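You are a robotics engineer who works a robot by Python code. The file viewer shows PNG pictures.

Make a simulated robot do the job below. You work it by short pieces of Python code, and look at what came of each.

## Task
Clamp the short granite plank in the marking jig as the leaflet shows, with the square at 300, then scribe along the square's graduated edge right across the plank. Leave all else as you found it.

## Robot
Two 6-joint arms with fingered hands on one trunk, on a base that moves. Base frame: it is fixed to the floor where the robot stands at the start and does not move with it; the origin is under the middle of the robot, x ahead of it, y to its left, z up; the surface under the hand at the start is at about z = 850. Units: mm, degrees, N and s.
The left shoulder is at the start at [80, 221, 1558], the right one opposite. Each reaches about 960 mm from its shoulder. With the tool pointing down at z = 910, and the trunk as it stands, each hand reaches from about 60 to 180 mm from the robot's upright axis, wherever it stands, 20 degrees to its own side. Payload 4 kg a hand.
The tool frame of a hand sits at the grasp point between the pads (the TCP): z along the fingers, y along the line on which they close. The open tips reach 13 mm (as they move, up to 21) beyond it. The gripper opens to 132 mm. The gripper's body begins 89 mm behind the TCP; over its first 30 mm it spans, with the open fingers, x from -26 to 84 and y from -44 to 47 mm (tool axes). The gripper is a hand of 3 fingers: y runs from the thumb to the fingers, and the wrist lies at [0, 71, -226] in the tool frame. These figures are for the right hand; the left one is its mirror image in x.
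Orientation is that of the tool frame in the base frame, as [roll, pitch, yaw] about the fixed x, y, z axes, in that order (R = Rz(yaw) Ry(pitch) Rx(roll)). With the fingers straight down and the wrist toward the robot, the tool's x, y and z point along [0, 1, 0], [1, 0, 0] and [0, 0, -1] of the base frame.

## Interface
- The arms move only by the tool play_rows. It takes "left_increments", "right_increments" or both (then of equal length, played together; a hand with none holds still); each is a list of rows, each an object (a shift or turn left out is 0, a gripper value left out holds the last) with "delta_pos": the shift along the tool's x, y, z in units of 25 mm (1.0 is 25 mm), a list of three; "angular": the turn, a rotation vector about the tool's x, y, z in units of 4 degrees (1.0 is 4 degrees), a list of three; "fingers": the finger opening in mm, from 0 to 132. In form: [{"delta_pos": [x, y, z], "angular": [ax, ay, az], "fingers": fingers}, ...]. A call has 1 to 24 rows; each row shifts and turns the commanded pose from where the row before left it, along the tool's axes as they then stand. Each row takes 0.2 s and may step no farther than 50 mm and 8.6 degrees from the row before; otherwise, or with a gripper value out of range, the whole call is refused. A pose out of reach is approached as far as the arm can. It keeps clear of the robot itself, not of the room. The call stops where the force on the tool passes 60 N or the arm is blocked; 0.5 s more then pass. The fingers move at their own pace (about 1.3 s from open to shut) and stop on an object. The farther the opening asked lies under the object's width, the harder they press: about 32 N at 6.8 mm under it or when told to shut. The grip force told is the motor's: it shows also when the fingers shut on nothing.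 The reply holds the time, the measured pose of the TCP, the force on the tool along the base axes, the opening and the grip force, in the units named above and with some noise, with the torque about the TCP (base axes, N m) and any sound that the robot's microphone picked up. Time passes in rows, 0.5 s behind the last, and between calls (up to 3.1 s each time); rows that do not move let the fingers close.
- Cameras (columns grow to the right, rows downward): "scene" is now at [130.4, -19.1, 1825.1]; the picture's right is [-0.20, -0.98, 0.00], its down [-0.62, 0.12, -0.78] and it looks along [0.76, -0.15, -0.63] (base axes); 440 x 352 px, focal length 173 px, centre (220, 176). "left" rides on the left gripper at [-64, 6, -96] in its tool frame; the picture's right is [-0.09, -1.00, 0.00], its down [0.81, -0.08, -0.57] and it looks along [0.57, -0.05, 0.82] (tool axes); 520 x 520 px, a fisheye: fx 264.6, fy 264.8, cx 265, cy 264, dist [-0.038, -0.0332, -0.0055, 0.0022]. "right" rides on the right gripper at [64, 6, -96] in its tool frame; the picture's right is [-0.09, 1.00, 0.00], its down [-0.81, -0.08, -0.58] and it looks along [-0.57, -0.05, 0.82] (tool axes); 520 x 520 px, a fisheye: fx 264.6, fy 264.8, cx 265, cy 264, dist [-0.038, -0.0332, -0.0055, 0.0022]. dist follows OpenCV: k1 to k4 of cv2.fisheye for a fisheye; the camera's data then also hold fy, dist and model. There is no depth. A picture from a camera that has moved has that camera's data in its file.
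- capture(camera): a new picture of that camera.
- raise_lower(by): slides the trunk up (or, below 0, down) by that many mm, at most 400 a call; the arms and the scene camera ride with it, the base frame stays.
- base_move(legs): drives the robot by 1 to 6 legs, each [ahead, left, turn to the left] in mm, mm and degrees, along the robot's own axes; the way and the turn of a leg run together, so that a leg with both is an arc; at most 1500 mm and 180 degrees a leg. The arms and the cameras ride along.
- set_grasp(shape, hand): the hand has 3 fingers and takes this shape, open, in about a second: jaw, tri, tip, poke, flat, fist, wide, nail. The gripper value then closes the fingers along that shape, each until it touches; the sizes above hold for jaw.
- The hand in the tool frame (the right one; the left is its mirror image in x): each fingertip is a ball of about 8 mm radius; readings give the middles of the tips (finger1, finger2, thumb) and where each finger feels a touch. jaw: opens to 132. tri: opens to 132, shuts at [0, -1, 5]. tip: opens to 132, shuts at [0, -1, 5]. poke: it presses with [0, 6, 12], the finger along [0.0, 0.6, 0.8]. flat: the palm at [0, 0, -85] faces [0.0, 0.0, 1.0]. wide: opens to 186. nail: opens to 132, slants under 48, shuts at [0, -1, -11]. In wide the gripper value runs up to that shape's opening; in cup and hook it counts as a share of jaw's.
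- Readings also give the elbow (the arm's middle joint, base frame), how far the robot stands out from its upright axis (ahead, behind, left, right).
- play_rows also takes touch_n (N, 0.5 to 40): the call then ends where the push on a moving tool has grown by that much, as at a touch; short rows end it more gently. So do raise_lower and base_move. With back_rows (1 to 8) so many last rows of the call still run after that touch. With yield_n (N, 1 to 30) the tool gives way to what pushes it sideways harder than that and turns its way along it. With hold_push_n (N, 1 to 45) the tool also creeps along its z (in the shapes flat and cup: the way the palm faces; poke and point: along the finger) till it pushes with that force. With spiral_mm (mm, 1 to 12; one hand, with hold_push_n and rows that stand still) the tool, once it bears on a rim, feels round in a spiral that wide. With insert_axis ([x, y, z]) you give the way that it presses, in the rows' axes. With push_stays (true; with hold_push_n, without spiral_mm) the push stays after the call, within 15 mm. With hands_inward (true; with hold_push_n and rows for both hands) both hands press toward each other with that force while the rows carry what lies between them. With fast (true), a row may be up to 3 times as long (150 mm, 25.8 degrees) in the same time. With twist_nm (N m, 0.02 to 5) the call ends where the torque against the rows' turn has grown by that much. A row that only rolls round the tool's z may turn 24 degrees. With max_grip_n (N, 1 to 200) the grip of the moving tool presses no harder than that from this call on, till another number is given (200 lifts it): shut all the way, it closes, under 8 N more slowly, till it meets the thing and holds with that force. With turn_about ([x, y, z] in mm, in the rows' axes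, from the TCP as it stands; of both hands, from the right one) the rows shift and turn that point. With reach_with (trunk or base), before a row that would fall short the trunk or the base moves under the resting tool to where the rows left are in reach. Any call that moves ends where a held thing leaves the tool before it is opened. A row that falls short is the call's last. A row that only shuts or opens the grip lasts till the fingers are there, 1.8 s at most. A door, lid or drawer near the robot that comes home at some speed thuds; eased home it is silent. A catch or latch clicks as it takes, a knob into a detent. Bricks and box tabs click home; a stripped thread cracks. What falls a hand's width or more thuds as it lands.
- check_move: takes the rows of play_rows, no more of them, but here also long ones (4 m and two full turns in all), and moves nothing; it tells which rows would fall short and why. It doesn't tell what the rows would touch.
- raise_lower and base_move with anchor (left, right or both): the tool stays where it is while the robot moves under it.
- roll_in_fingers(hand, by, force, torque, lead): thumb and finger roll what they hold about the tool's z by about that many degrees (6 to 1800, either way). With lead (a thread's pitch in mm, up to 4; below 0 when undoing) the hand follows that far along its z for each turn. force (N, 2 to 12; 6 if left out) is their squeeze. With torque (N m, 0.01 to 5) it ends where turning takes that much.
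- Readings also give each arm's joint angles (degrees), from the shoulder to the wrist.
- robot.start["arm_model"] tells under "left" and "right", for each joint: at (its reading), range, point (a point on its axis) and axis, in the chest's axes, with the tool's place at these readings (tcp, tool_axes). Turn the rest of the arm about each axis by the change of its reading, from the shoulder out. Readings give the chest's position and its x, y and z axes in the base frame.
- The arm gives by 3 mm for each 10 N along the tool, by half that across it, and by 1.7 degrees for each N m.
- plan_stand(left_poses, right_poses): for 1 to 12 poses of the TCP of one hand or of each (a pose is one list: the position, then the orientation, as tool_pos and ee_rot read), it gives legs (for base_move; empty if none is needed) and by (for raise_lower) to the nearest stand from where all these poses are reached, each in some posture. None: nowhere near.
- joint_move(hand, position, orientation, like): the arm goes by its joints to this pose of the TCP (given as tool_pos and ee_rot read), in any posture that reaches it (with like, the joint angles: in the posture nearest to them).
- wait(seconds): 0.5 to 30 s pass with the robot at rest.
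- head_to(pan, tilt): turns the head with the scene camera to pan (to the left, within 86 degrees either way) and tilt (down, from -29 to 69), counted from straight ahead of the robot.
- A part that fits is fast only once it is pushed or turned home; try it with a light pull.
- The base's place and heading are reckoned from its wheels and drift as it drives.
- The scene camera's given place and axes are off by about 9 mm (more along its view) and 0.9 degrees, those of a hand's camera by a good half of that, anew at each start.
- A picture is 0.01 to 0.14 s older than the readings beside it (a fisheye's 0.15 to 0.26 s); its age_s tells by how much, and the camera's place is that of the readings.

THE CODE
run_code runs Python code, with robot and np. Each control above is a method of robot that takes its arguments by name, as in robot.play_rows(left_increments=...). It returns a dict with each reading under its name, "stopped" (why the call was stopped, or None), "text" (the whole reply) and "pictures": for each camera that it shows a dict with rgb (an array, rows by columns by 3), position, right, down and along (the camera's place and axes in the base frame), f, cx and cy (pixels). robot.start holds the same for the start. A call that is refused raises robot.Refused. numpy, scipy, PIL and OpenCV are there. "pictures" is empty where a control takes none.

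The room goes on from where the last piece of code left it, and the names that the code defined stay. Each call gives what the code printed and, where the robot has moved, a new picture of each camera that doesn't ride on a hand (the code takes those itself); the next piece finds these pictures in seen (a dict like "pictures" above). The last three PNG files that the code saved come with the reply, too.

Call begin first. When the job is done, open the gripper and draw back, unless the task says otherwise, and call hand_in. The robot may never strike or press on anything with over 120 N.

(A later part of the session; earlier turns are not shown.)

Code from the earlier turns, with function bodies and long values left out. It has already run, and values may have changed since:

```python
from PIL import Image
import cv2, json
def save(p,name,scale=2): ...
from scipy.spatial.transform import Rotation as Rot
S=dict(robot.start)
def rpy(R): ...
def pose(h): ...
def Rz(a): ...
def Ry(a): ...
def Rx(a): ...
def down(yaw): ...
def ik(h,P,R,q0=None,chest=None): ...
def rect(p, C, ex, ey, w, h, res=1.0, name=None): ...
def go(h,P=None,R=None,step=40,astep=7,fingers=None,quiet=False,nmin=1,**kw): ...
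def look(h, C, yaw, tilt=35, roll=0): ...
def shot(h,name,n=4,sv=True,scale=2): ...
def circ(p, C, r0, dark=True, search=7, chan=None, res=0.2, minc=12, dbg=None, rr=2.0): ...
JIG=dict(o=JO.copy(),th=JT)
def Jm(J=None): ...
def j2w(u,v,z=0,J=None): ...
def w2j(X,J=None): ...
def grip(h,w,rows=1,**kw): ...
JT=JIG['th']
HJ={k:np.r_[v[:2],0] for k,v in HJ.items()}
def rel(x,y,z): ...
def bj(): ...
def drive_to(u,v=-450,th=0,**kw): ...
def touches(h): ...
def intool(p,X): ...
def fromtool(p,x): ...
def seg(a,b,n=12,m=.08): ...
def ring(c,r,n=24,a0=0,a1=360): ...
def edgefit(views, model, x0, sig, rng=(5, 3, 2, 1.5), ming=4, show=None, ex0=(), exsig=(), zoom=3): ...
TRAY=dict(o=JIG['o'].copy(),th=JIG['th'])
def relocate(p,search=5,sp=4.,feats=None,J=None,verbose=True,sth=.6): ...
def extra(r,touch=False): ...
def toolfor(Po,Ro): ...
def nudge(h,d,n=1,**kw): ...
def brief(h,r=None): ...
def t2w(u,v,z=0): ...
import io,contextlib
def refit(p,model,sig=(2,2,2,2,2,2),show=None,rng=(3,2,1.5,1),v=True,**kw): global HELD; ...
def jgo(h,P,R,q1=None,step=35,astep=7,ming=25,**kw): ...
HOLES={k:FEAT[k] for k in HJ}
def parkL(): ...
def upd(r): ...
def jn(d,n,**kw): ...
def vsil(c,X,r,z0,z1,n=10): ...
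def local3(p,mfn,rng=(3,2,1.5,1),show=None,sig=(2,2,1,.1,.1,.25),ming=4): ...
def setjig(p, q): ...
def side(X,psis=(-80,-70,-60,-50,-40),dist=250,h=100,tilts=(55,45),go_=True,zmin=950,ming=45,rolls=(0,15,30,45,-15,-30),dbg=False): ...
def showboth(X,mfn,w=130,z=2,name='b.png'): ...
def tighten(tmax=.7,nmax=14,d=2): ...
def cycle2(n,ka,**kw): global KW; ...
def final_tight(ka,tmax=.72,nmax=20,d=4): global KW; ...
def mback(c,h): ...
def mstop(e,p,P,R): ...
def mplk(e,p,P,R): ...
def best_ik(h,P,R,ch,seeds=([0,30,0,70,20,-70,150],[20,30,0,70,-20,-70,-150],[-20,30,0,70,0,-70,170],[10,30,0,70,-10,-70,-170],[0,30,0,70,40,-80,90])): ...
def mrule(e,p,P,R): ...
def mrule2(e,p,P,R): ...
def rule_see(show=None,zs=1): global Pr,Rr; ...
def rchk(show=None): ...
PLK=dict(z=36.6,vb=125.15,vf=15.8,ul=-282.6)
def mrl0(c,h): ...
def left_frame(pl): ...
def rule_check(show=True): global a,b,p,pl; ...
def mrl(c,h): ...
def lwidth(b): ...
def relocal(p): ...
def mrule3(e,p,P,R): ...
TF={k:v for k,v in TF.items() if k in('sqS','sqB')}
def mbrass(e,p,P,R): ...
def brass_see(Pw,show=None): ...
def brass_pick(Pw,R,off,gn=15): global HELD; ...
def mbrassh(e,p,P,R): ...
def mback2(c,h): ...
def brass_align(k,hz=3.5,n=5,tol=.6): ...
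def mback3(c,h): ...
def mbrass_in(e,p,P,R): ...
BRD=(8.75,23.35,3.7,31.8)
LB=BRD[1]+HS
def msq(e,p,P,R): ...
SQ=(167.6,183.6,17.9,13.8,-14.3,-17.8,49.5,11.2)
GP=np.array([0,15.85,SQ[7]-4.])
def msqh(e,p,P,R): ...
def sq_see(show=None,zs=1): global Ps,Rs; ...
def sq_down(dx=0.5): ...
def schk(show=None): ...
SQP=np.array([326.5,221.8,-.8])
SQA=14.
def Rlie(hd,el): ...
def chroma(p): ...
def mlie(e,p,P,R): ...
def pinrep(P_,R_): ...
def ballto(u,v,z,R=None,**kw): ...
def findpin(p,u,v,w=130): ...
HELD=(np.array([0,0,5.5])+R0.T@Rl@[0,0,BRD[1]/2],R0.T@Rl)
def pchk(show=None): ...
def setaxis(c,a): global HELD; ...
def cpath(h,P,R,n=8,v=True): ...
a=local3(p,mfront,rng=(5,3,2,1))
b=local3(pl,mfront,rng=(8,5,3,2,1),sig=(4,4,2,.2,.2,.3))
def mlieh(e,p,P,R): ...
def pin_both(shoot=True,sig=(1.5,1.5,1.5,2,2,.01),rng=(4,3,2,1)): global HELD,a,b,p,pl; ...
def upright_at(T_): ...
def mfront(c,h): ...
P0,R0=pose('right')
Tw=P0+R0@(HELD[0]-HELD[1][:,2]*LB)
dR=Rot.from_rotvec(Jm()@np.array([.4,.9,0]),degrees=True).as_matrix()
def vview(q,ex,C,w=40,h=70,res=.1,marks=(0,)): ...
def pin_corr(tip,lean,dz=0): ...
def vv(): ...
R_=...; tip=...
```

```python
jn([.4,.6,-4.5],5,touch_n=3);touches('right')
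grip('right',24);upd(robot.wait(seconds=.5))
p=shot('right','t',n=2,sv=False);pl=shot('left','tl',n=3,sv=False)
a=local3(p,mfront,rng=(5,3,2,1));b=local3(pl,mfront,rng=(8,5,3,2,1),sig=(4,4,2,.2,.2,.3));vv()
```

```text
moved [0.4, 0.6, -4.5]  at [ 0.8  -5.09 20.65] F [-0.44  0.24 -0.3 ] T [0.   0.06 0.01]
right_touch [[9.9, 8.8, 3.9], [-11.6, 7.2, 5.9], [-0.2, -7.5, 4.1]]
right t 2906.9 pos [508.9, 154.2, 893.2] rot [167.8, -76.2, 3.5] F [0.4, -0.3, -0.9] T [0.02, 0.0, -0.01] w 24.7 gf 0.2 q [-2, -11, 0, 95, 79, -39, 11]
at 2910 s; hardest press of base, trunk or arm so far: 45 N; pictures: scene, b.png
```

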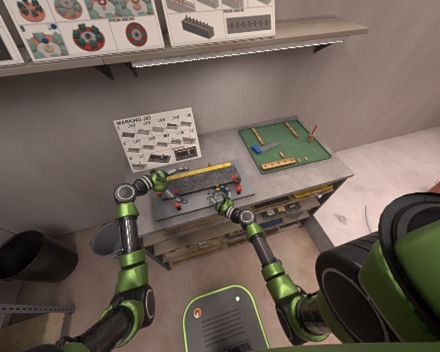

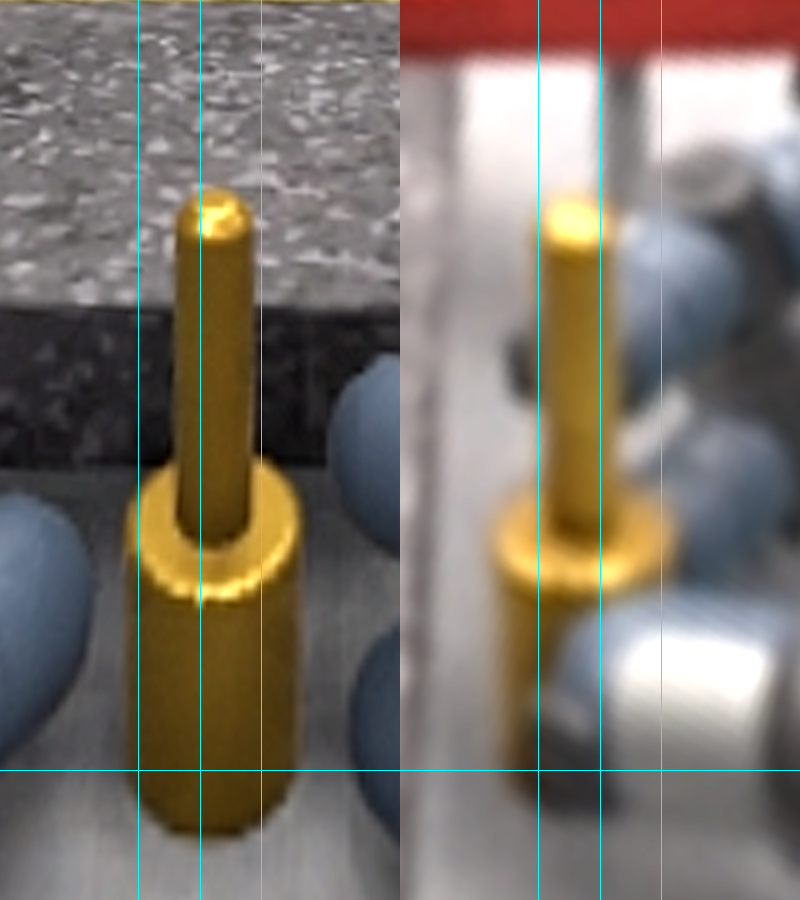

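```python
grip('right',34,quiet=True)
jn([0,-22,8],5,touch_n=4);jn([0,-15,55],8,touch_n=4)
grip('right',70,max_grip_n=200,quiet=True)
p=shot('right','t',n=3,sv=True);pl=shot('left','tl',n=4,sv=False)
def mfront2(c,h):
    z=PLK['z']
    if h=='left': o=[ring(HJ['F250'],6.15,16),seg((-190,-69.5,0),(-20,-69.5,0),30,.02),seg((-180,PLK['vf'],z),(-30,PLK['vf'],z),24,.02),seg((-120,149,33),(110,149,33),30,.02)]
    else: o=[seg((-45,-69.5,0),(45,-69.5,0),20,.02),ring(HJ['F250'],6.15,16),ring(HJ['F350'],6.15,16),seg((-160,149,33),(-30,149,33),10,.02),seg((20,149,33),(65,149,33),5,.02)]
    return np.vstack(o)
a=local3(p,mfront2,rng=(5,3,2,1));b=local3(pl,mfront2,rng=(8,5,3,2,1),sig=(4,4,2,.2,.2,.3));setjig(p,a);print(a['nfeat'],b['nfeat']);vv()
P,R,e=edgefit([a,b],mbrass_in,(np.array([0,0,23.8]),np.eye(3)),[1,1,2,2,2,.01],ex0=BRD,exsig=(.2,1,.1,1),show='a.png',zoom=6,rng=(4,3,2,1));print(P,R[:2,2]*57.3,e,'foot',P-R[:,2]*e[1])
```

```text
moved [0, -22, 8]  at [ -1.52 -29.1   26.6 ] F [-0.54 -1.09  0.  ] T [0.   0.01 0.  ]
moved [0, -15, 55]  at [  0.3  -43.29  83.05] F [-0.21  0.07 -0.05] T [-0.01  0.   -0.01]
67 inl 65 78 inl 67
fit n 127 inl 105 x [ 0.43  1.53 -1.21 -1.39  0.07 -0.    8.75 22.53  3.97 30.12] sd [0.05 0.06 0.12 0.23 0.18 0.01 0.05 0.19 0.06 0.22]
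[ 0.43  1.53 22.59] [0.07 1.39] [ 8.75 22.53  3.97 30.12] foot [0.41 0.99 0.07]
at 2921 s; hardest press of base, trunk or arm so far: 45 N; pictures: scene, t.png, b.png, a.png
```

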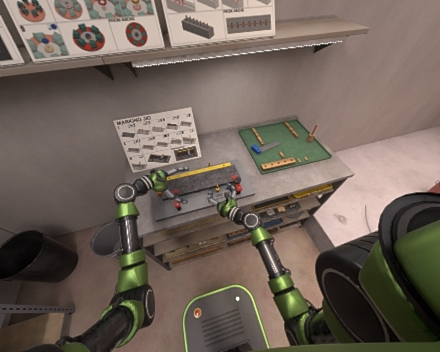

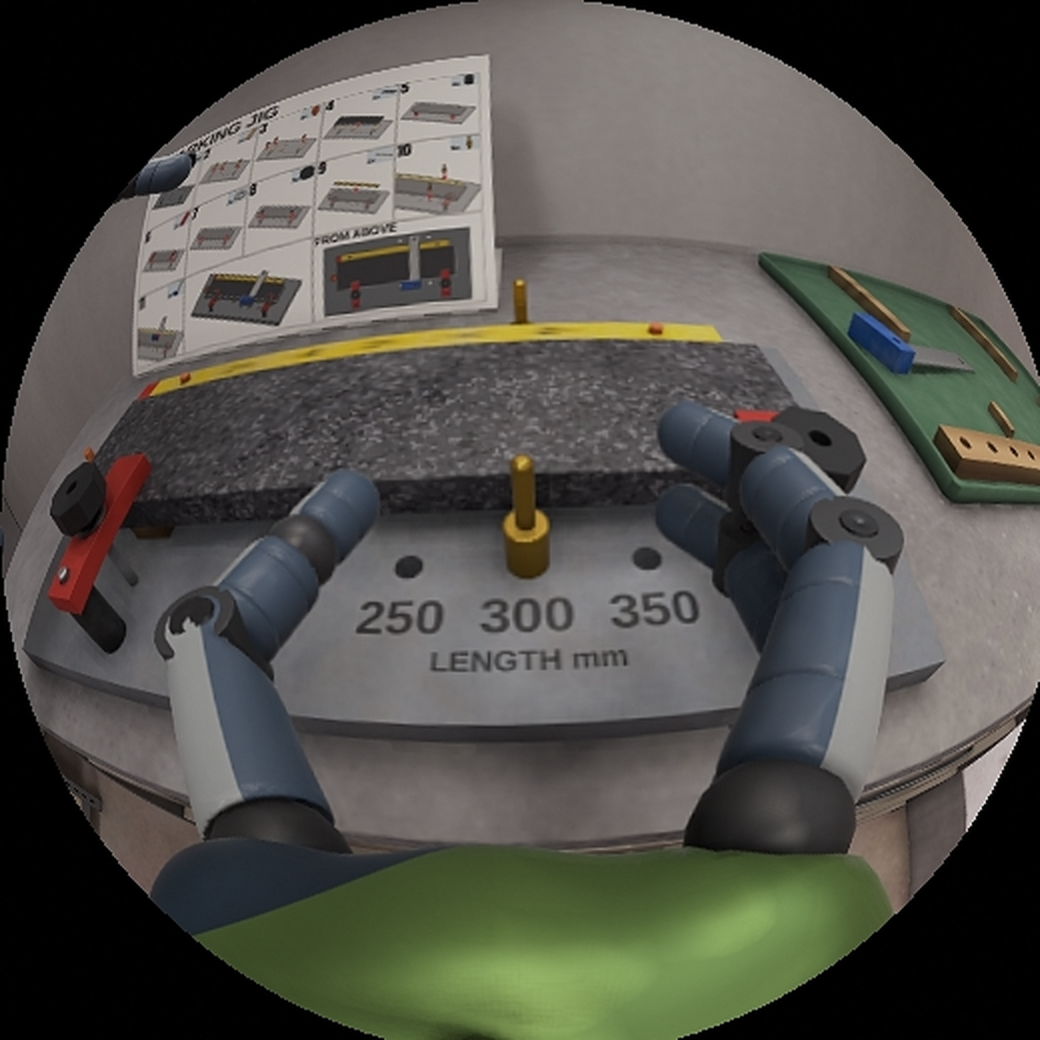

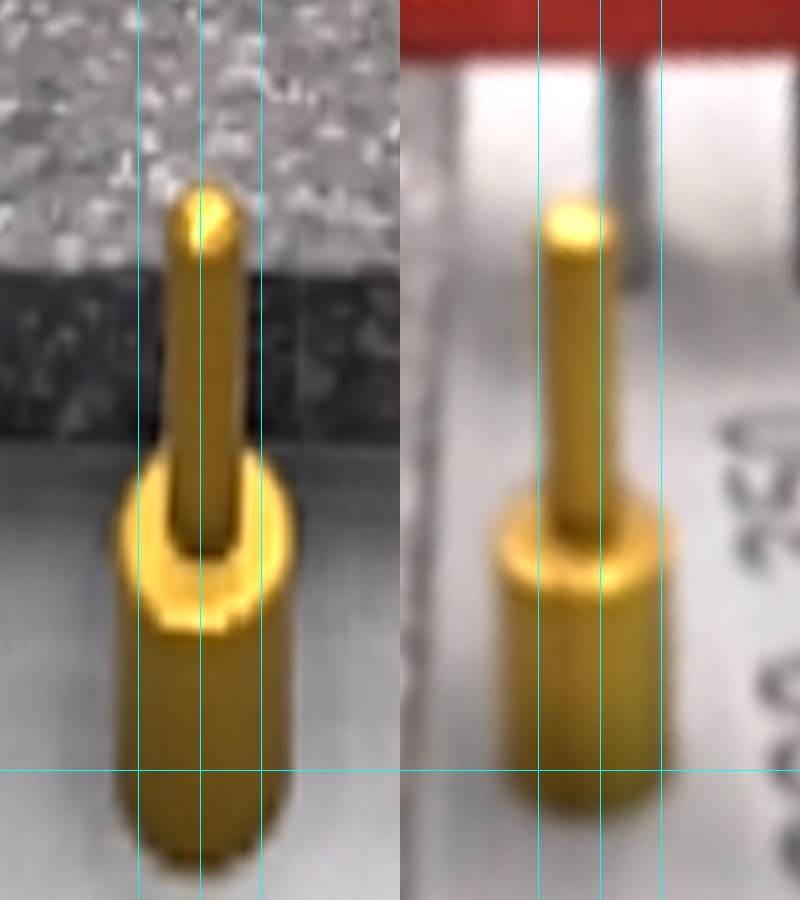

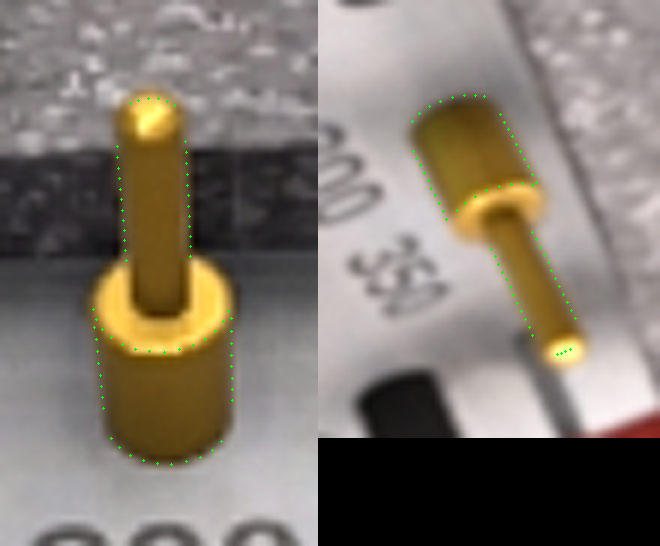

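```python
parkL()
P,R=j2w(10,-30,135),down(JIG['th'])@Ry(25);assert cpath('right',P,R,6)
go('right',P,R,step=15,astep=5,quiet=True)
u0,v0=bj()[0];drive_to(10,v0);
jgo('right',rel(530,-180,1030),down(JT)@Ry(25),quiet=True);drive_to(10,-440);print(bj())
P,R=look('right',j2w(0,0,205),JIG['th'],20);jgo('right',P,R,quiet=True)
p=shot('right','pf',n=3);relocate(p,16,10,{k:HOLES[k] for k in ('F250','F350','B250','B350')});
def mall(c,h):
    return np.vstack([seg((-300,-69.5,0),(180,-69.5,0),50,.02),seg((-200,189.9,0),(180,189.9,0),40,.02),seg((188.1,-60,0),(188.1,185,0),24,.02)]+[ring(HJ[k],6.15,20) for k in ('F250','F350','B250','B350')])
a1=local3(p,mall,rng=(3,2,1),show='a.png');setjig(p,a1);print(a1['nfeat'],a1['position'])
```

```text
park low 964 leaf 274
    (np.float64(0.0), [-2, -16, 0, 115, 55, -49, 44], 942, 312)
    (np.float64(0.0), [-2, -12, 0, 119, 47, -59, 59], 949, 312)
    (np.float64(0.0), [-1, -7, 0, 120, 42, -70, 71], 957, 312)
    (np.float64(0.0), [-1, -2, 0, 120, 40, -80, 81], 965, 312)
    (np.float64(0.0), [0, 4, 0, 119, 40, -90, 89], 973, 312)
    (np.float64(0.0), [0, 10, 0, 115, 41, -99, 97], 981, 312)
base [-79.6 235.6  -9.5] stop None
base [ 71.5 209.6  -9.2] stop None
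(array([  11.77, -446.9 ]), np.float64(-0.5322886445898085))
reloc ['F250', 'F350'] [ 1.6   4.46  0.21 -0.01] rms 0.05 {'o': array([516.67, 158.34, 872.62]), 'th': np.float64(-8.678945270280659)}
108 inl 91 [  8.59  -7.52 217.01]
at 2937 s; hardest press of base, trunk or arm so far: 45 N; pictures: scene, pf.png, a.png
```

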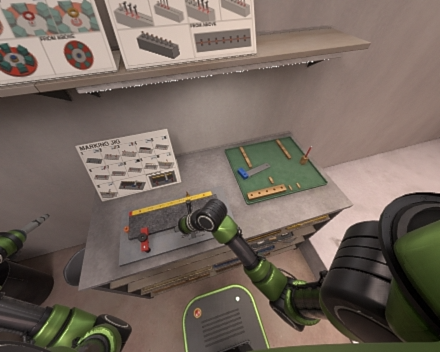

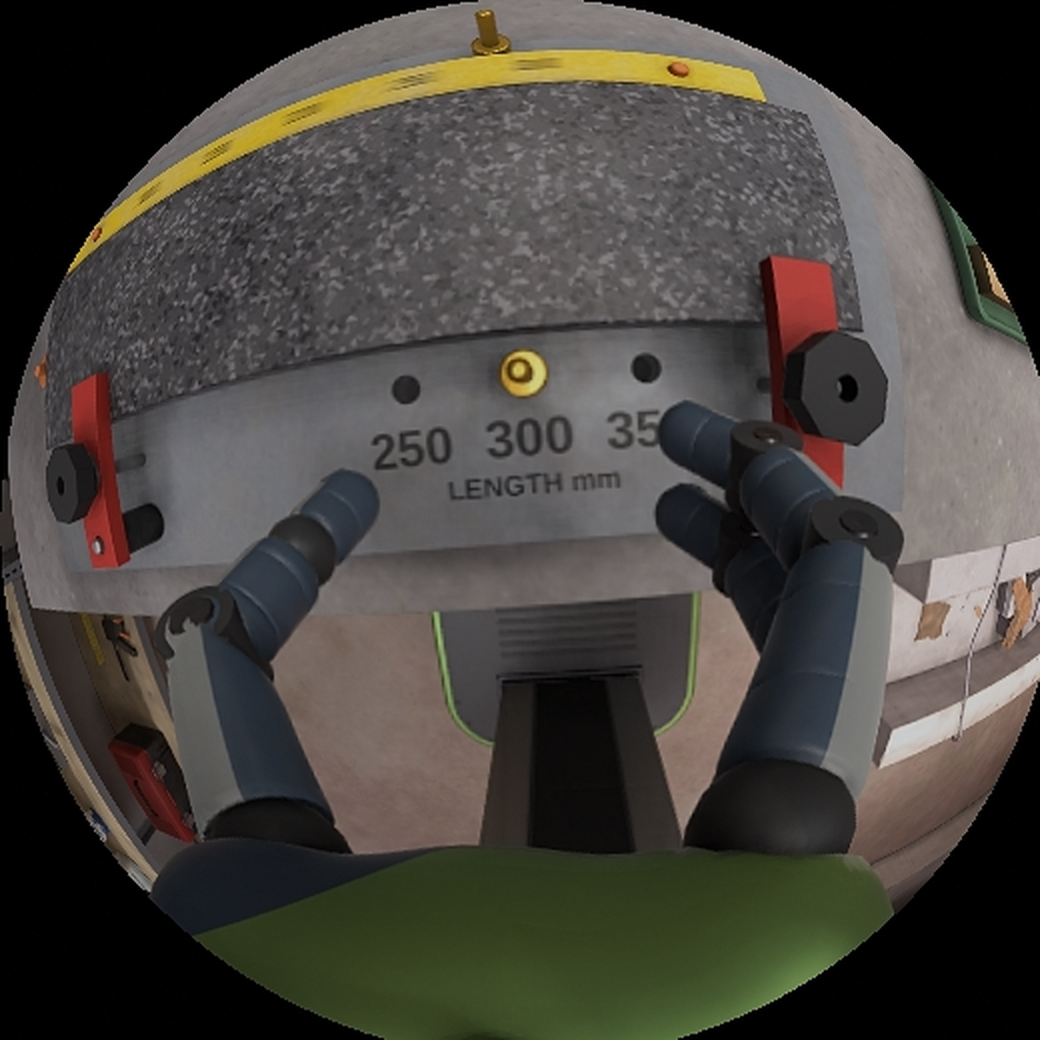

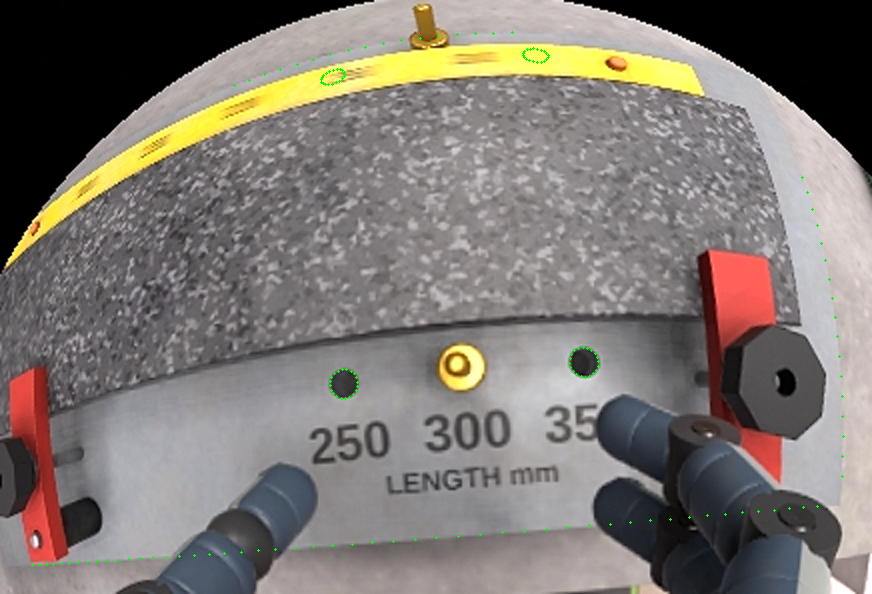

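```python
def pintop(q,X,ims):
    f=circ(q,(X[0],X[1],23.5),8.7,False,search=3,chan=lambda im:im[...,0]-im[...,2],minc=10,rr=1.5);print('shoulder',f)
    im=rect(q,np.array([X[0],X[1],52.]),[1,0,0],[0,1,0],30,30,.06);im=np.ascontiguousarray(np.clip(im*1.1,0,255).astype(np.uint8))
    g=circ(q,(X[0],X[1],52),3.8,True,search=2,minc=5,rr=1);print('thin',g)
    cv2.circle(im,(250,250),int(3.75/.06),(0,255,0),1);ims.append(im)
ims=[];pintop(a1,(0,0),ims)
P,R=look('right',j2w(0,168,205),JIG['th'],15);jgo('right',P,R,quiet=True)
p=shot('right','pb',n=3,sv=False);a2=local3(p,lambda c,h:np.vstack([seg((-200,189.9,0),(180,189.9,0),50,.02),seg((188.1,80,0),(188.1,185,0),14,.02)]+[ring(HJ[k],6.15,20) for k in ('B250','B350')]),rng=(6,4,3,2,1));setjig(p,a2);print(a2['nfeat'],a2['position'])
pintop(a2,(0,168),ims);Image.fromarray(np.hstack(ims)).save('a.png')
```

```text
shoulder (array([ 0.64,  0.37, 23.5 ]), np.float64(8.671813855476119), np.float64(0.13367409880355186), np.float64(1.0))
thin (array([ 0.58,  0.13, 52.  ]), np.float64(4.003501362615008), np.float64(0.22601074336891305), np.float64(1.0))
99 inl 98 [  1.1  167.43 214.4 ]
shoulder (array([ -0.1 , 168.21,  23.5 ]), np.float64(8.69761732390653), np.float64(0.11167387094611654), np.float64(1.0))
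thin (array([ -0.33, 167.95,  52.  ]), np.float64(3.9466852289988568), np.float64(0.08032908348034054), np.float64(1.0))
at 2940 s; hardest press of base, trunk or arm so far: 45 N; pictures: scene, a.png
```

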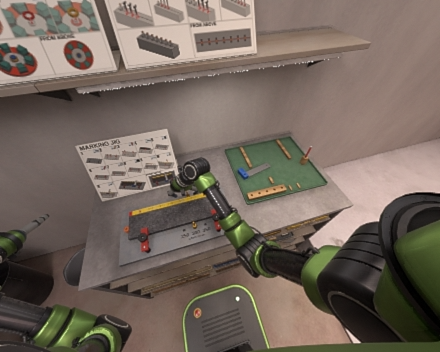

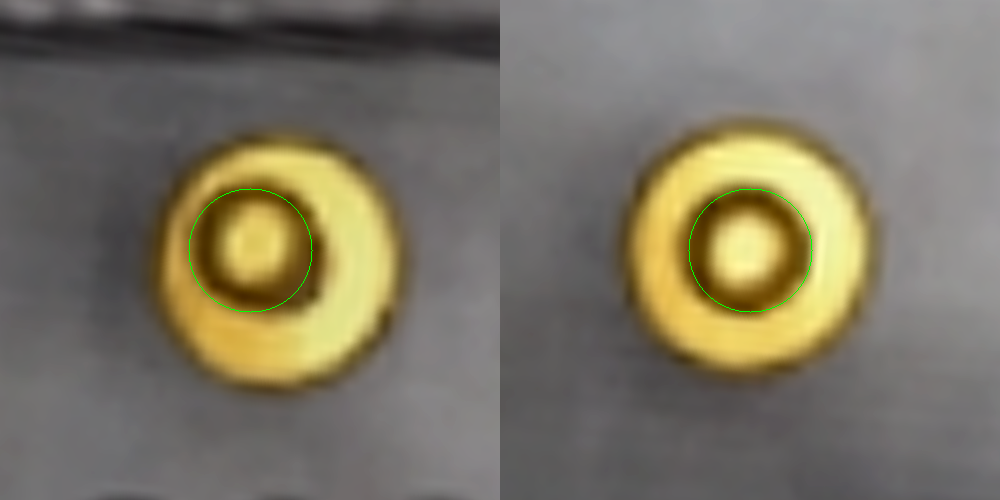

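```python
grip('right',82,quiet=True)
jgo('right',t2w(200,150,130),down(JT-30)@Ry(12),quiet=True)
Rs=Jm(TRAY)@Rz(SQA)@Ry(4.3);Ps=t2w(*SQP)
P,R=Ps+Rs@(GP+[0,0,75]),Rs@Rx(180);q1,e=ik('right',P,R,[10,25,0,80,18,-70,152]);print(q1,e)
jgo('right',P,R,q1,quiet=True)
p=shot('right','t',n=3);relocate(p,16,10,TF,TRAY);relocate(p,3,3,TF,TRAY,verbose=False)
Ps,Rs,_=edgefit([p],msq,(t2w(*SQP),Jm(TRAY)@Rz(SQA)@Ry(4.3)),[3,3,1,.3,.5,2],rng=(8,6,4,3,2,1),show='a.png',zoom=2);print(w2j(Ps,TRAY),rpy(Jm(TRAY).T@Rs))
```

```text
[ 13.42  31.01   0.    78.58  21.37 -75.43 154.57] 2.9511339304122706e-13
reloc ['o2', 'b1h'] [ 0.55  2.23 -0.08  0.15] rms 0.02 {'o': array([512.39, 152.15, 872.96]), 'th': np.float64(-8.45483490298399)}
fit n 131 inl 130 x [ 0.35  0.19  1.05  0.01 -0.54  0.01] sd [0.08 0.05 0.22 0.22 0.17 0.03]
[326.87 222.08   0.22] [ 0.01  3.76 14.01]
at 2946 s; hardest press of base, trunk or arm so far: 45 N; pictures: scene, t.png, a.png
```

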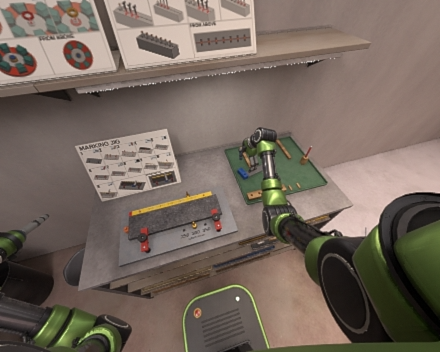

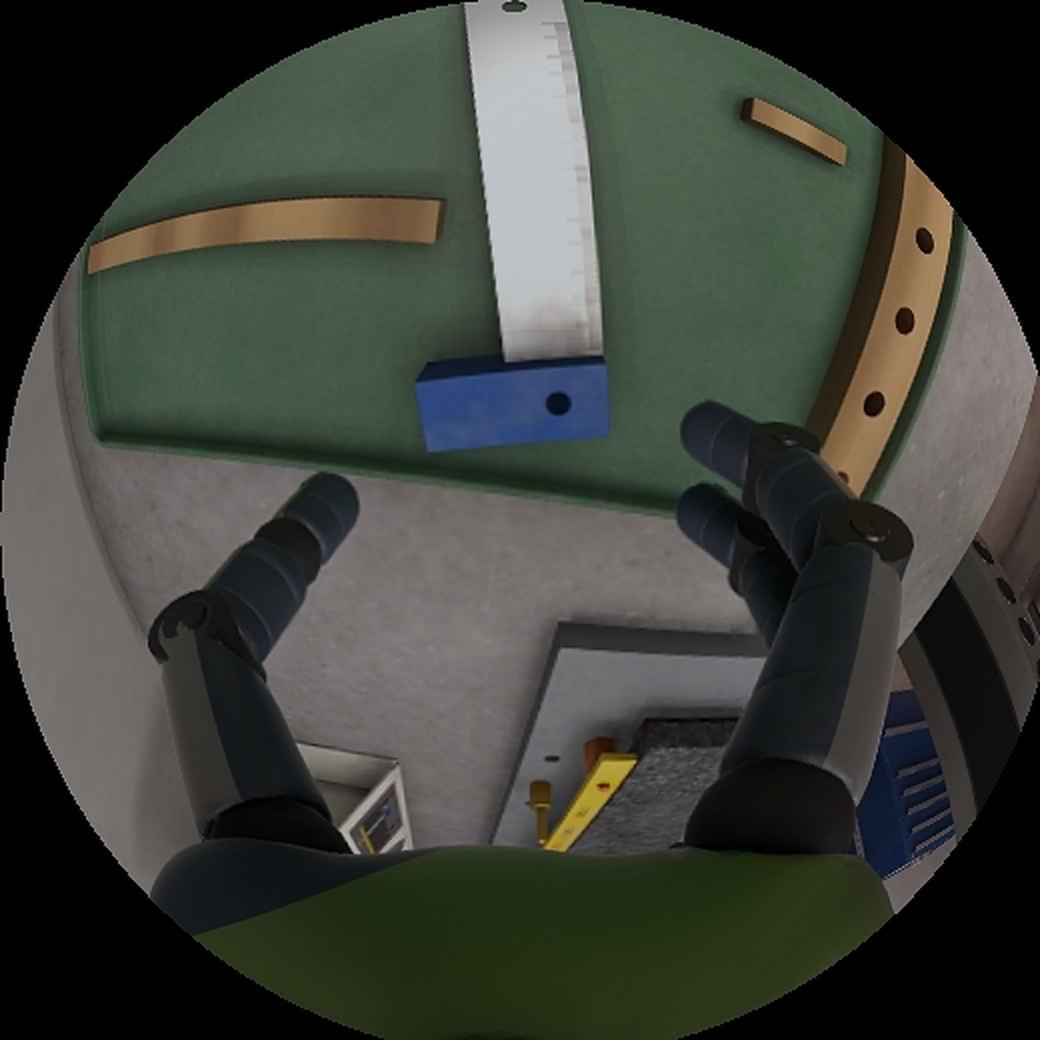

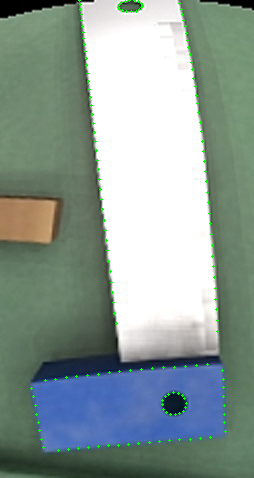

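```python
GP=np.array([0,15.85,SQ[7]-3.])
e=sq_down()
grip('right',0,max_grip_n=30);touches('right');e=sq_see()
assert 58<S['right_grip_width']<66
nudge('right',[0,0,14],5,quiet=True);HELD=(e-Rx(180)@GP,Rx(180));schk();schk('a.png');touches('right')
```

```text
grip point in tool [-1.11  0.84 37.88] [-0.   -0.05  0.13]
  grip point in tool [-1.16 -0.19 19.45] [-0.09  0.06  0.12]
  grip point in tool [-0.04 -0.03 -1.21] [-0.05  0.08  0.17]
right t 2954.7 pos [698.7, -204.8, 880.4] rot [-179.8, 3.8, -84.6] F [-0.7, -0.5, 0.1] T [0.0, 0.02, -0.01] w 79.7 gf 0.1 q [13, 28, 0, 72, 22, -65, 151] 
right t 2956.2 pos [698.9, -204.8, 880.2] rot [-179.9, 3.8, -84.5] F [-0.3, -1.0, 1.1] T [0.01, -0.04, 0.03] w 61.6 gf 29.9 q [13, 28, 0, 72, 22, -66, 151] 
right_touch [[9.6, 34.9, 4.9], [-11.9, 35.5, 4.4], [0.3, -32.8, 3.0]]
  grip point in tool [-0.03  0.93 -1.79] [0.52 0.08 0.22]
  grip pt [ 0.06  1.02 -1.65] ang [0.65 1.75 0.22] w 61.9 gf 29.6
  grip pt [ 0.09  1.02 -1.68] ang [0.7  1.76 0.21] w 61.9 gf 29.7
right_touch [[11.3, 35.2, 4.8], [-12.2, 35.5, 5.2], [0.0, -33.5, 3.3]]
at 2961 s; hardest press of base, trunk or arm so far: 45 N; pictures: scene, a.png
```

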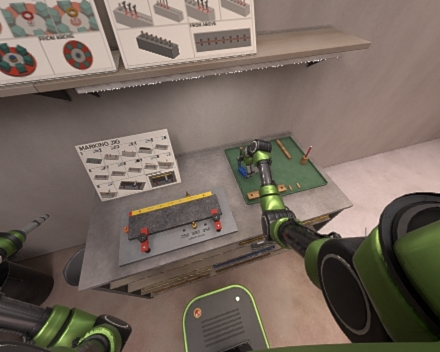

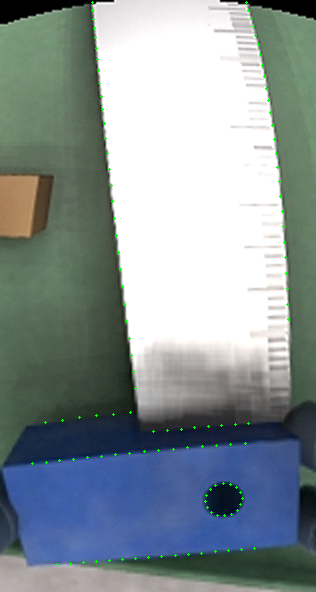

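```python
go('right',*toolfor(t2w(320,200,70),Jm(TRAY)@Rz(14)),step=10,astep=2,quiet=True)
go('right',*toolfor(j2w(270,90,105),Jm()@Rz(30)),step=12,astep=3,quiet=True)
r=upd(robot.raise_lower(by=float(1530-S['chest position'][2]),anchor='both'));extra(r);brief('right');brief('left')
P,R=toolfor(j2w(190,40,108),Jm()@Rz(90));assert cpath('right',P,R,5)
go('right',P,R,step=10,astep=4,quiet=True);schk()
P,R=toolfor(j2w(0,0,108),Jm()@Rz(90));assert cpath('right',P,R,4)
go('right',P,R,step=12,astep=4,quiet=True);p=schk();save(p,'t.png')
```

```text
right t 2967.6 pos [578.4, -116.2, 983.7] rot [179.4, -1.6, -69.0] F [-0.4, 0.6, -2.8] T [0.05, 0.01, -0.03] w 61.6 gf 30.0 q [7, 5, 0, 100, 23, -72, 141] 
left t 2967.6 pos [624.8, 671.3, 1117.4] rot [-179.9, 50.1, -154.3] F [-0.3, 0.0, 0.1] T [0.03, 0.0, 0.0] w 130.7 gf 0.2 q [54, -2, 0, 117, 53, -83, 62] 
    (np.float64(0.0), [7, 5, 0, 100, 28, -77, 131], 958, 312)
    (np.float64(0.0), [6, 4, 0, 101, 33, -83, 122], 959, 312)
    (np.float64(0.0), [4, 4, 0, 101, 36, -89, 113], 959, 312)
    (np.float64(0.0), [3, 4, 0, 102, 39, -95, 106], 960, 312)
    (np.float64(0.0), [0, 4, 0, 102, 40, -101, 98], 961, 312)
  grip pt [ 0.28  0.73 -1.54] ang [0.24 3.31 0.32] w 61.6 gf 30.0
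    (np.float64(0.0), [-6, 2, 0, 103, 39, -97, 103], 959, 312)
    (np.float64(0.0), [-14, 2, 0, 104, 38, -92, 108], 960, 312)
    (np.float64(0.0), [-21, 2, 0, 103, 36, -88, 114], 960, 301)
    (np.float64(0.0), [-27, 3, 0, 102, 34, -83, 119], 961, 280)
  grip pt [ 0.6   0.52 -1.88] ang [-0.3   4.23  0.29] w 61.1 gf 30.0
at 2978 s; hardest press of base, trunk or arm so far: 45 N; pictures: scene, t.png
```

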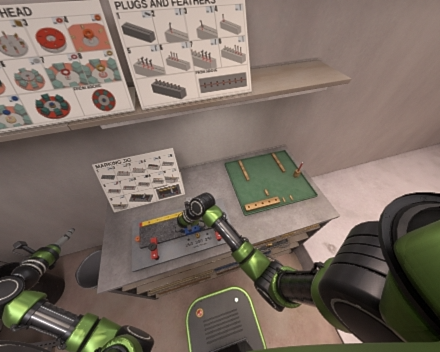

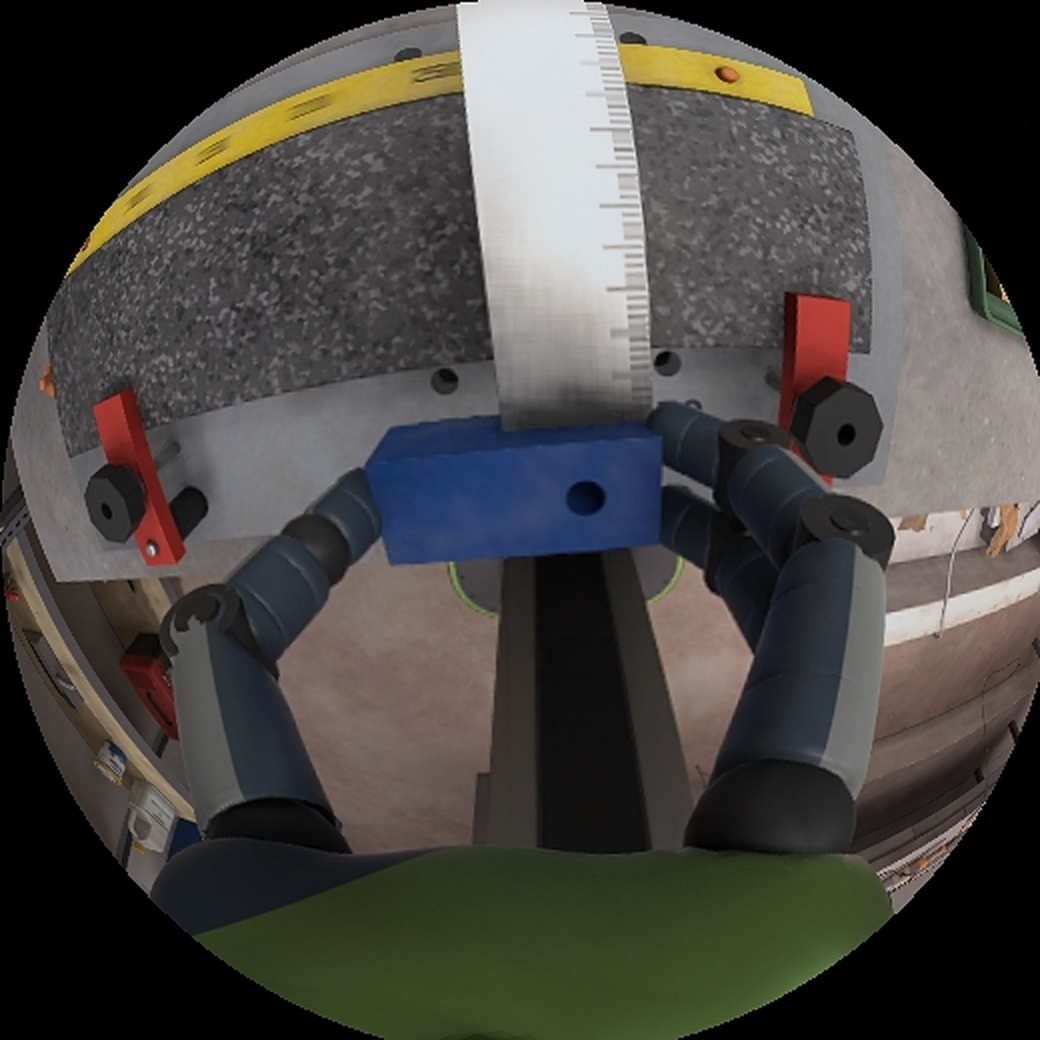

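```python
def msqj(c,h):
    z=PLK['z']
    if h=='right': o=[ring(HJ['F250'],6.15,16),ring(HJ['F350'],6.15,16),seg((-190,PLK['vf'],z),(-40,PLK['vf'],z),24,.02),seg((40,PLK['vf'],z),(85,PLK['vf'],z),10,.02),seg((-150,149,33),(-45,149,33),16,.02),seg((50,149,33),(115,149,33),12,.02),seg((137.2,25,z),(137.2,120,z),12),seg((-320,-69.5,0),(-235,-69.5,0),8),seg((188.1,-60,0),(188.1,100,0),12)]
    else: o=[ring(HJ['B250'],6.15,20),seg((-150,189.9,0),(-30,189.9,0),24,.02),seg((-150,149,33),(-40,149,33),24,.02),seg((-150,PLK['vf'],z),(-90,PLK['vf'],z),14,.02),vsil(c,(-.2,168.1),3.7,36,52,10)]
    return np.vstack(o)
a=local3(p,msqj,rng=(6,4,3,2,1));setjig(p,a);print(a['nfeat'],JIG)
go('right',*toolfor(j2w(0.3,0.3,84),Jm()@Rz(90)),step=6,astep=1.5,quiet=True,touch_n=3)
for kw in (dict(h=115,dist=270),dict(h=130,dist=285)):
    try: side(j2w(0,95,55),psis=(-90,-100,-95,-85),zmin=958,**kw);break
    except RuntimeError as ex: print(ex)
p=schk();pl=shot('left','tl',n=3,sv=True)
a=local3(p,msqj,rng=(5,3,2,1));setjig(p,a);b=local3(pl,msqj,rng=(8,5,3,2,1),sig=(4,4,2,.2,.2,.3),show='b.png');print(a['nfeat'],b['nfeat'],b['position'],w2j(pl['position']))
```

```text
96 inl 81 {'o': array([514.39, 158.  , 874.06]), 'th': np.float64(-8.51854286761828)}
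  side -90 55 30 [ 24.  -5.   0.  99.  78. -71. 144.] gap 51 low 982 leaf 225
  grip pt [ 0.62 -0.71 -1.9 ] ang [-0.97  3.39  0.17] w 61.3 gf 29.9
82 inl 71 71 inl 64 [-252.45   51.31  175.75] [-255.1    54.02  177.91]
at 2985 s; hardest press of base, trunk or arm so far: 45 N; pictures: scene, tl.png, b.png
```

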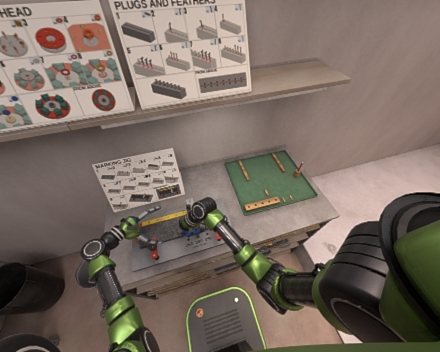

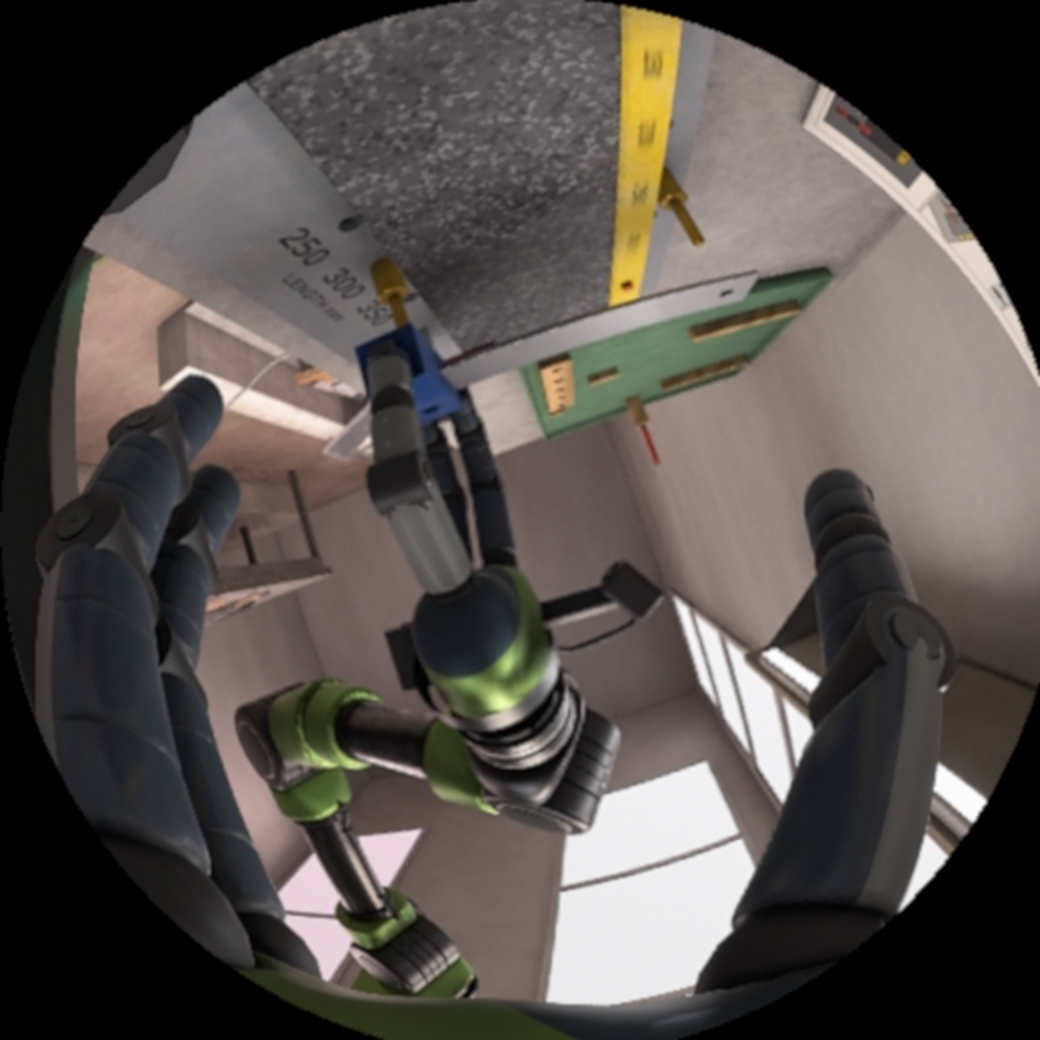

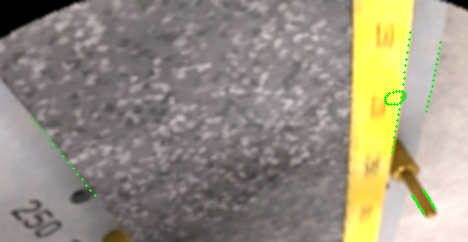

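```python
PF=np.array([.45,.35]);PB=np.array([-.25,168.05])
_msqj=msqj
def msqj(c,h):
    if h=='right': return _msqj(c,h)
    z=PLK['z']
    return np.vstack([ring(HJ['F250'],6.15,14,170,360),seg((-150,189.9,0),(-30,189.9,0),24,.02),seg((-150,149,33),(-40,149,33),24,.02),seg((-150,PLK['vf'],z),(-60,PLK['vf'],z),20,.02),seg((-170,-69.5,0),(-20,-69.5,0),20,.02),vsil(c,PB,3.7,36,50,10),vsil(c,PF,8.7,2,14,8)])
_msqh=msqh
def msq2(e,p,P,R):
    if p['hand']=='right': return _msqh(e,p,P,R)
    xh,xe,w,xi,xo,y0,y1,h=SQ;hb=h-26
    return np.vstack([seg((xi+45,w,-1),(xe,w,-1),30,.02),seg((xi+20,-w,0),(xe,-w,0),30,.02),seg((xe,-w,0),(xe,w,0),8),ring((xh,0,0),4.25,14),seg((xo,y1,hb),(xi,y1,hb),10),seg((xi,y1,hb),(xi,w+3,hb),6),seg((xo,y1,hb),(xo,y1,hb+9),4),seg((xi,y0,h),(xi-12,y0,h),4)])
def sq_both(shoot=True,rng=(4,3,2,1),sig=(1.5,1.5,1.5,1.5,1.5,.7)):
    global p,pl,a,b,HELD
    if shoot: p=shot('right','t',n=2,sv=False);pl=shot('left','tl',n=3,sv=False)
    refit(p,msqh,sig=(1,1,1.5,2,3,1),rng=(6,4,3,2,1),v=False)
    a=local3(p,msqj,rng=(5,3,2,1));setjig(p,a);b=local3(pl,msqj,rng=(8,5,3,2,1),sig=(4,4,2,.2,.2,.3))
    P0,R0=fromtool(a,HELD[0]),a['tool'][1]@HELD[1]
    with contextlib.redirect_stdout(io.StringIO()) as o: P,R,e=edgefit([a,b],msq2,(P0,R0),sig,rng=rng,ming=3,show='a.png',zoom=3)
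    HELD=(intool(a,P),a['tool'][1].T@R)
    f=lambda P,R:(P+R@[0,0,SQ[7]-26]-[*PF,0],P+R@[SQ[0],0,-2]-[*PB,0])
    print(a['nfeat'],'/',b['nfeat'],o.getvalue().split(' x ')[0],'\n   R only',*f(P0,R0),'\n   both  ',*f(P,R),'ang',rpy(Rz(-90)@R),'held ang',rpy(Rx(180)@HELD[1]))
    return (*f(P,R),R)
eF,eB,R_=sq_both(False,rng=(8,5,3,2,1))
```

```text
82 inl 71 / 100 inl 85 fit n 212 inl 170 
   R only [ 0.72  0.64 70.67] [ 1.87  0.31 86.16] 
   both   [ 0.58  0.37 69.75] [ 1.91 -0.1  86.68] ang [-0.16 -1.41 -0.23] held ang [-0.61  2.88  0.13]
at 2985 s; hardest press of base, trunk or arm so far: 45 N; pictures: a.png
```

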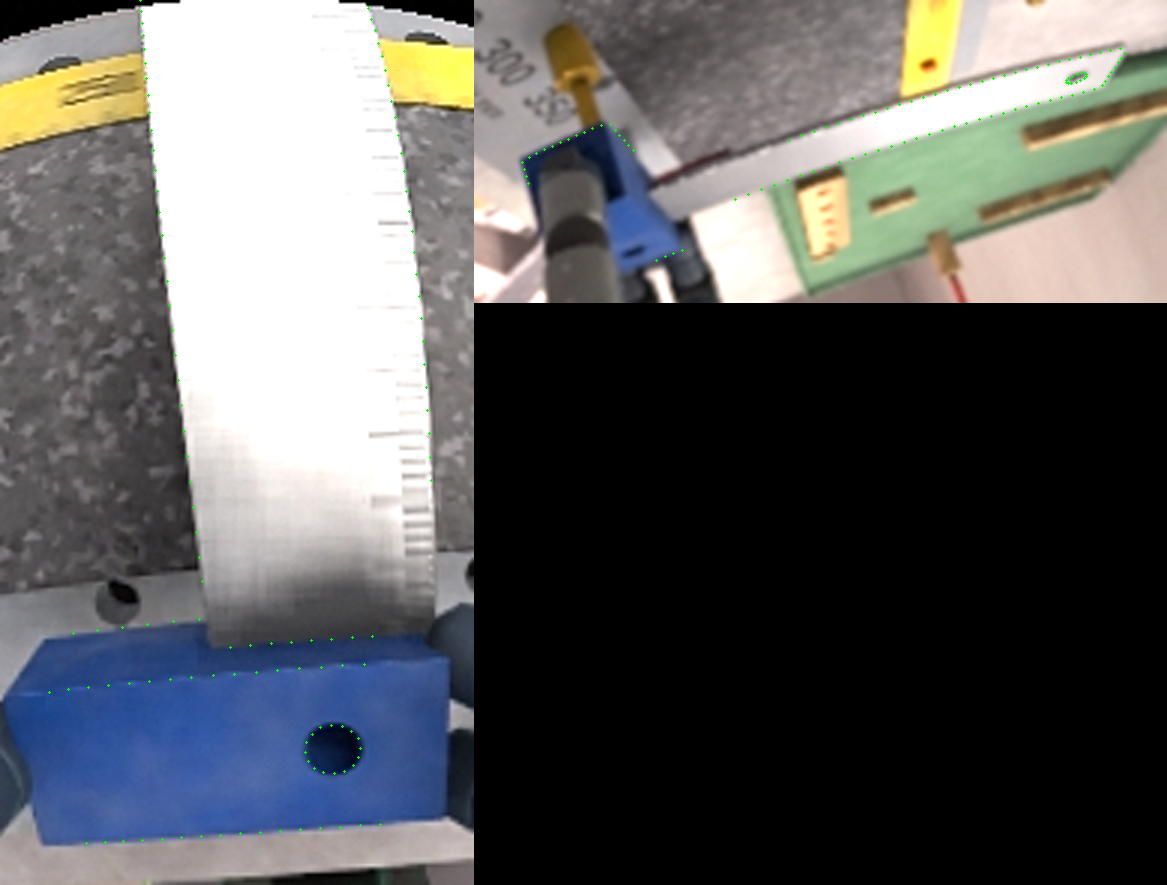

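```python
def sq_corr(eF,eB,R_,z,pitch=-.3):
    P0,R0=pose('right');Tw=P0+R0@(HELD[0]+HELD[1]@[0,0,SQ[7]-26]);an=rpy(Rz(-90)@R_)
    dyaw=np.degrees((eB[0]-eF[0])/168.);rv=np.array([an[1]-pitch,-an[0],dyaw])
    dR=Rot.from_rotvec(Jm()@rv,degrees=True).as_matrix();d=np.array([-eF[0],-(eF[1]+eB[1])/2,z-eF[2]])
    return go('right',Tw+dR@(P0-Tw)+Jm()@d,dR@R0,step=2.5,astep=.5,touch_n=3,quiet=True)
sq_corr(eF,eB,R_,60)
eF,eB,R_=sq_both()
for i in range(3):
    if np.linalg.norm(eF[:2])<.8 and np.linalg.norm(eB[:2])<1.1: break
    sq_corr(eF,eB,R_,59.5);eF,eB,R_=sq_both()
```

```text
77 inl 69 / 97 inl 77 fit n 212 inl 179 
   R only [-0.68  0.69 60.8 ] [-1.18  0.53 74.3 ] 
   both   [-0.76  0.32 59.68] [-1.13  0.   74.99] ang [-0.23 -0.86  0.35] held ang [-0.71  2.69  0.16]
80 inl 65 / 98 inl 79 fit n 214 inl 178 
   R only [-0.18  0.46 59.73] [-0.23  0.35 72.56] 
   both   [-0.32  0.13 58.96] [-0.22  0.01 72.07] ang [ 0.24 -0.11  0.22] held ang [-0.38  3.07  0.16]
at 2992 s; hardest press of base, trunk or arm so far: 45 N; pictures: scene, a.png
```

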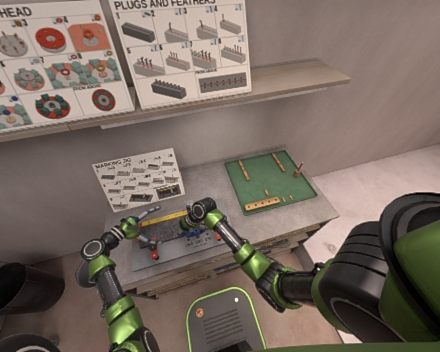

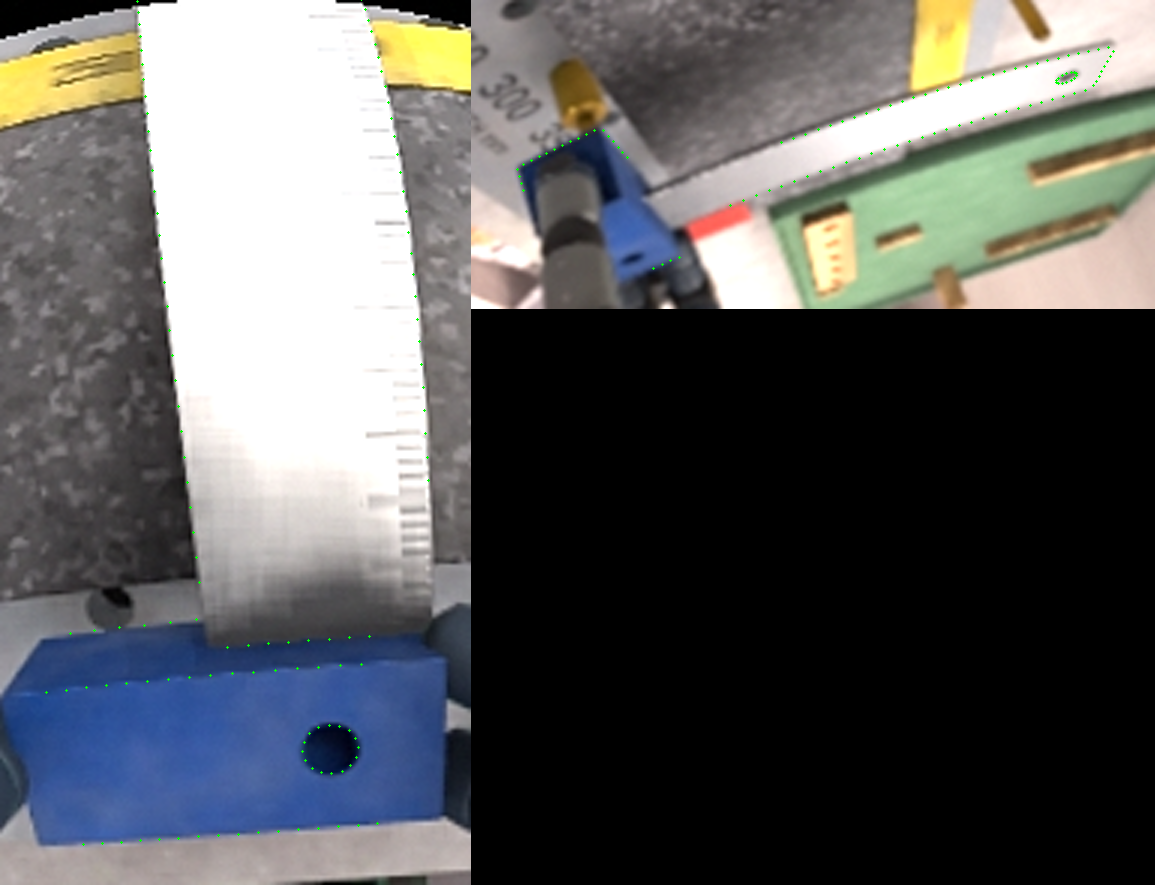

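```python
import inspect
r=jn([0,0,-9],5,touch_n=3)
eF,eB,R_=sq_both()
save(pl['rgb'],'b.png') if False else None
from PIL import Image
Image.fromarray(np.hstack([p['rgb'],pl['rgb']]).astype(np.uint8)).resize((2080,1040),Image.LANCZOS).save('b.png')
```

```text
moved [0, 0, -9]  at [-15.14  -0.74  73.17] F [-0.43 -0.16 -3.  ] T [-0.05 -0.    0.  ]
66 inl 55 / 95 inl 85 fit n 200 inl 166 
   R only [ 0.14  0.29 51.07] [-0.37  0.24 63.16] 
   both   [-0.15  0.01 50.27] [-0.23 -0.09 63.08] ang [ 0.57 -0.    0.31] held ang [-0.02  3.02  0.03]
at 2997 s; hardest press of base, trunk or arm so far: 45 N; pictures: scene, a.png
```

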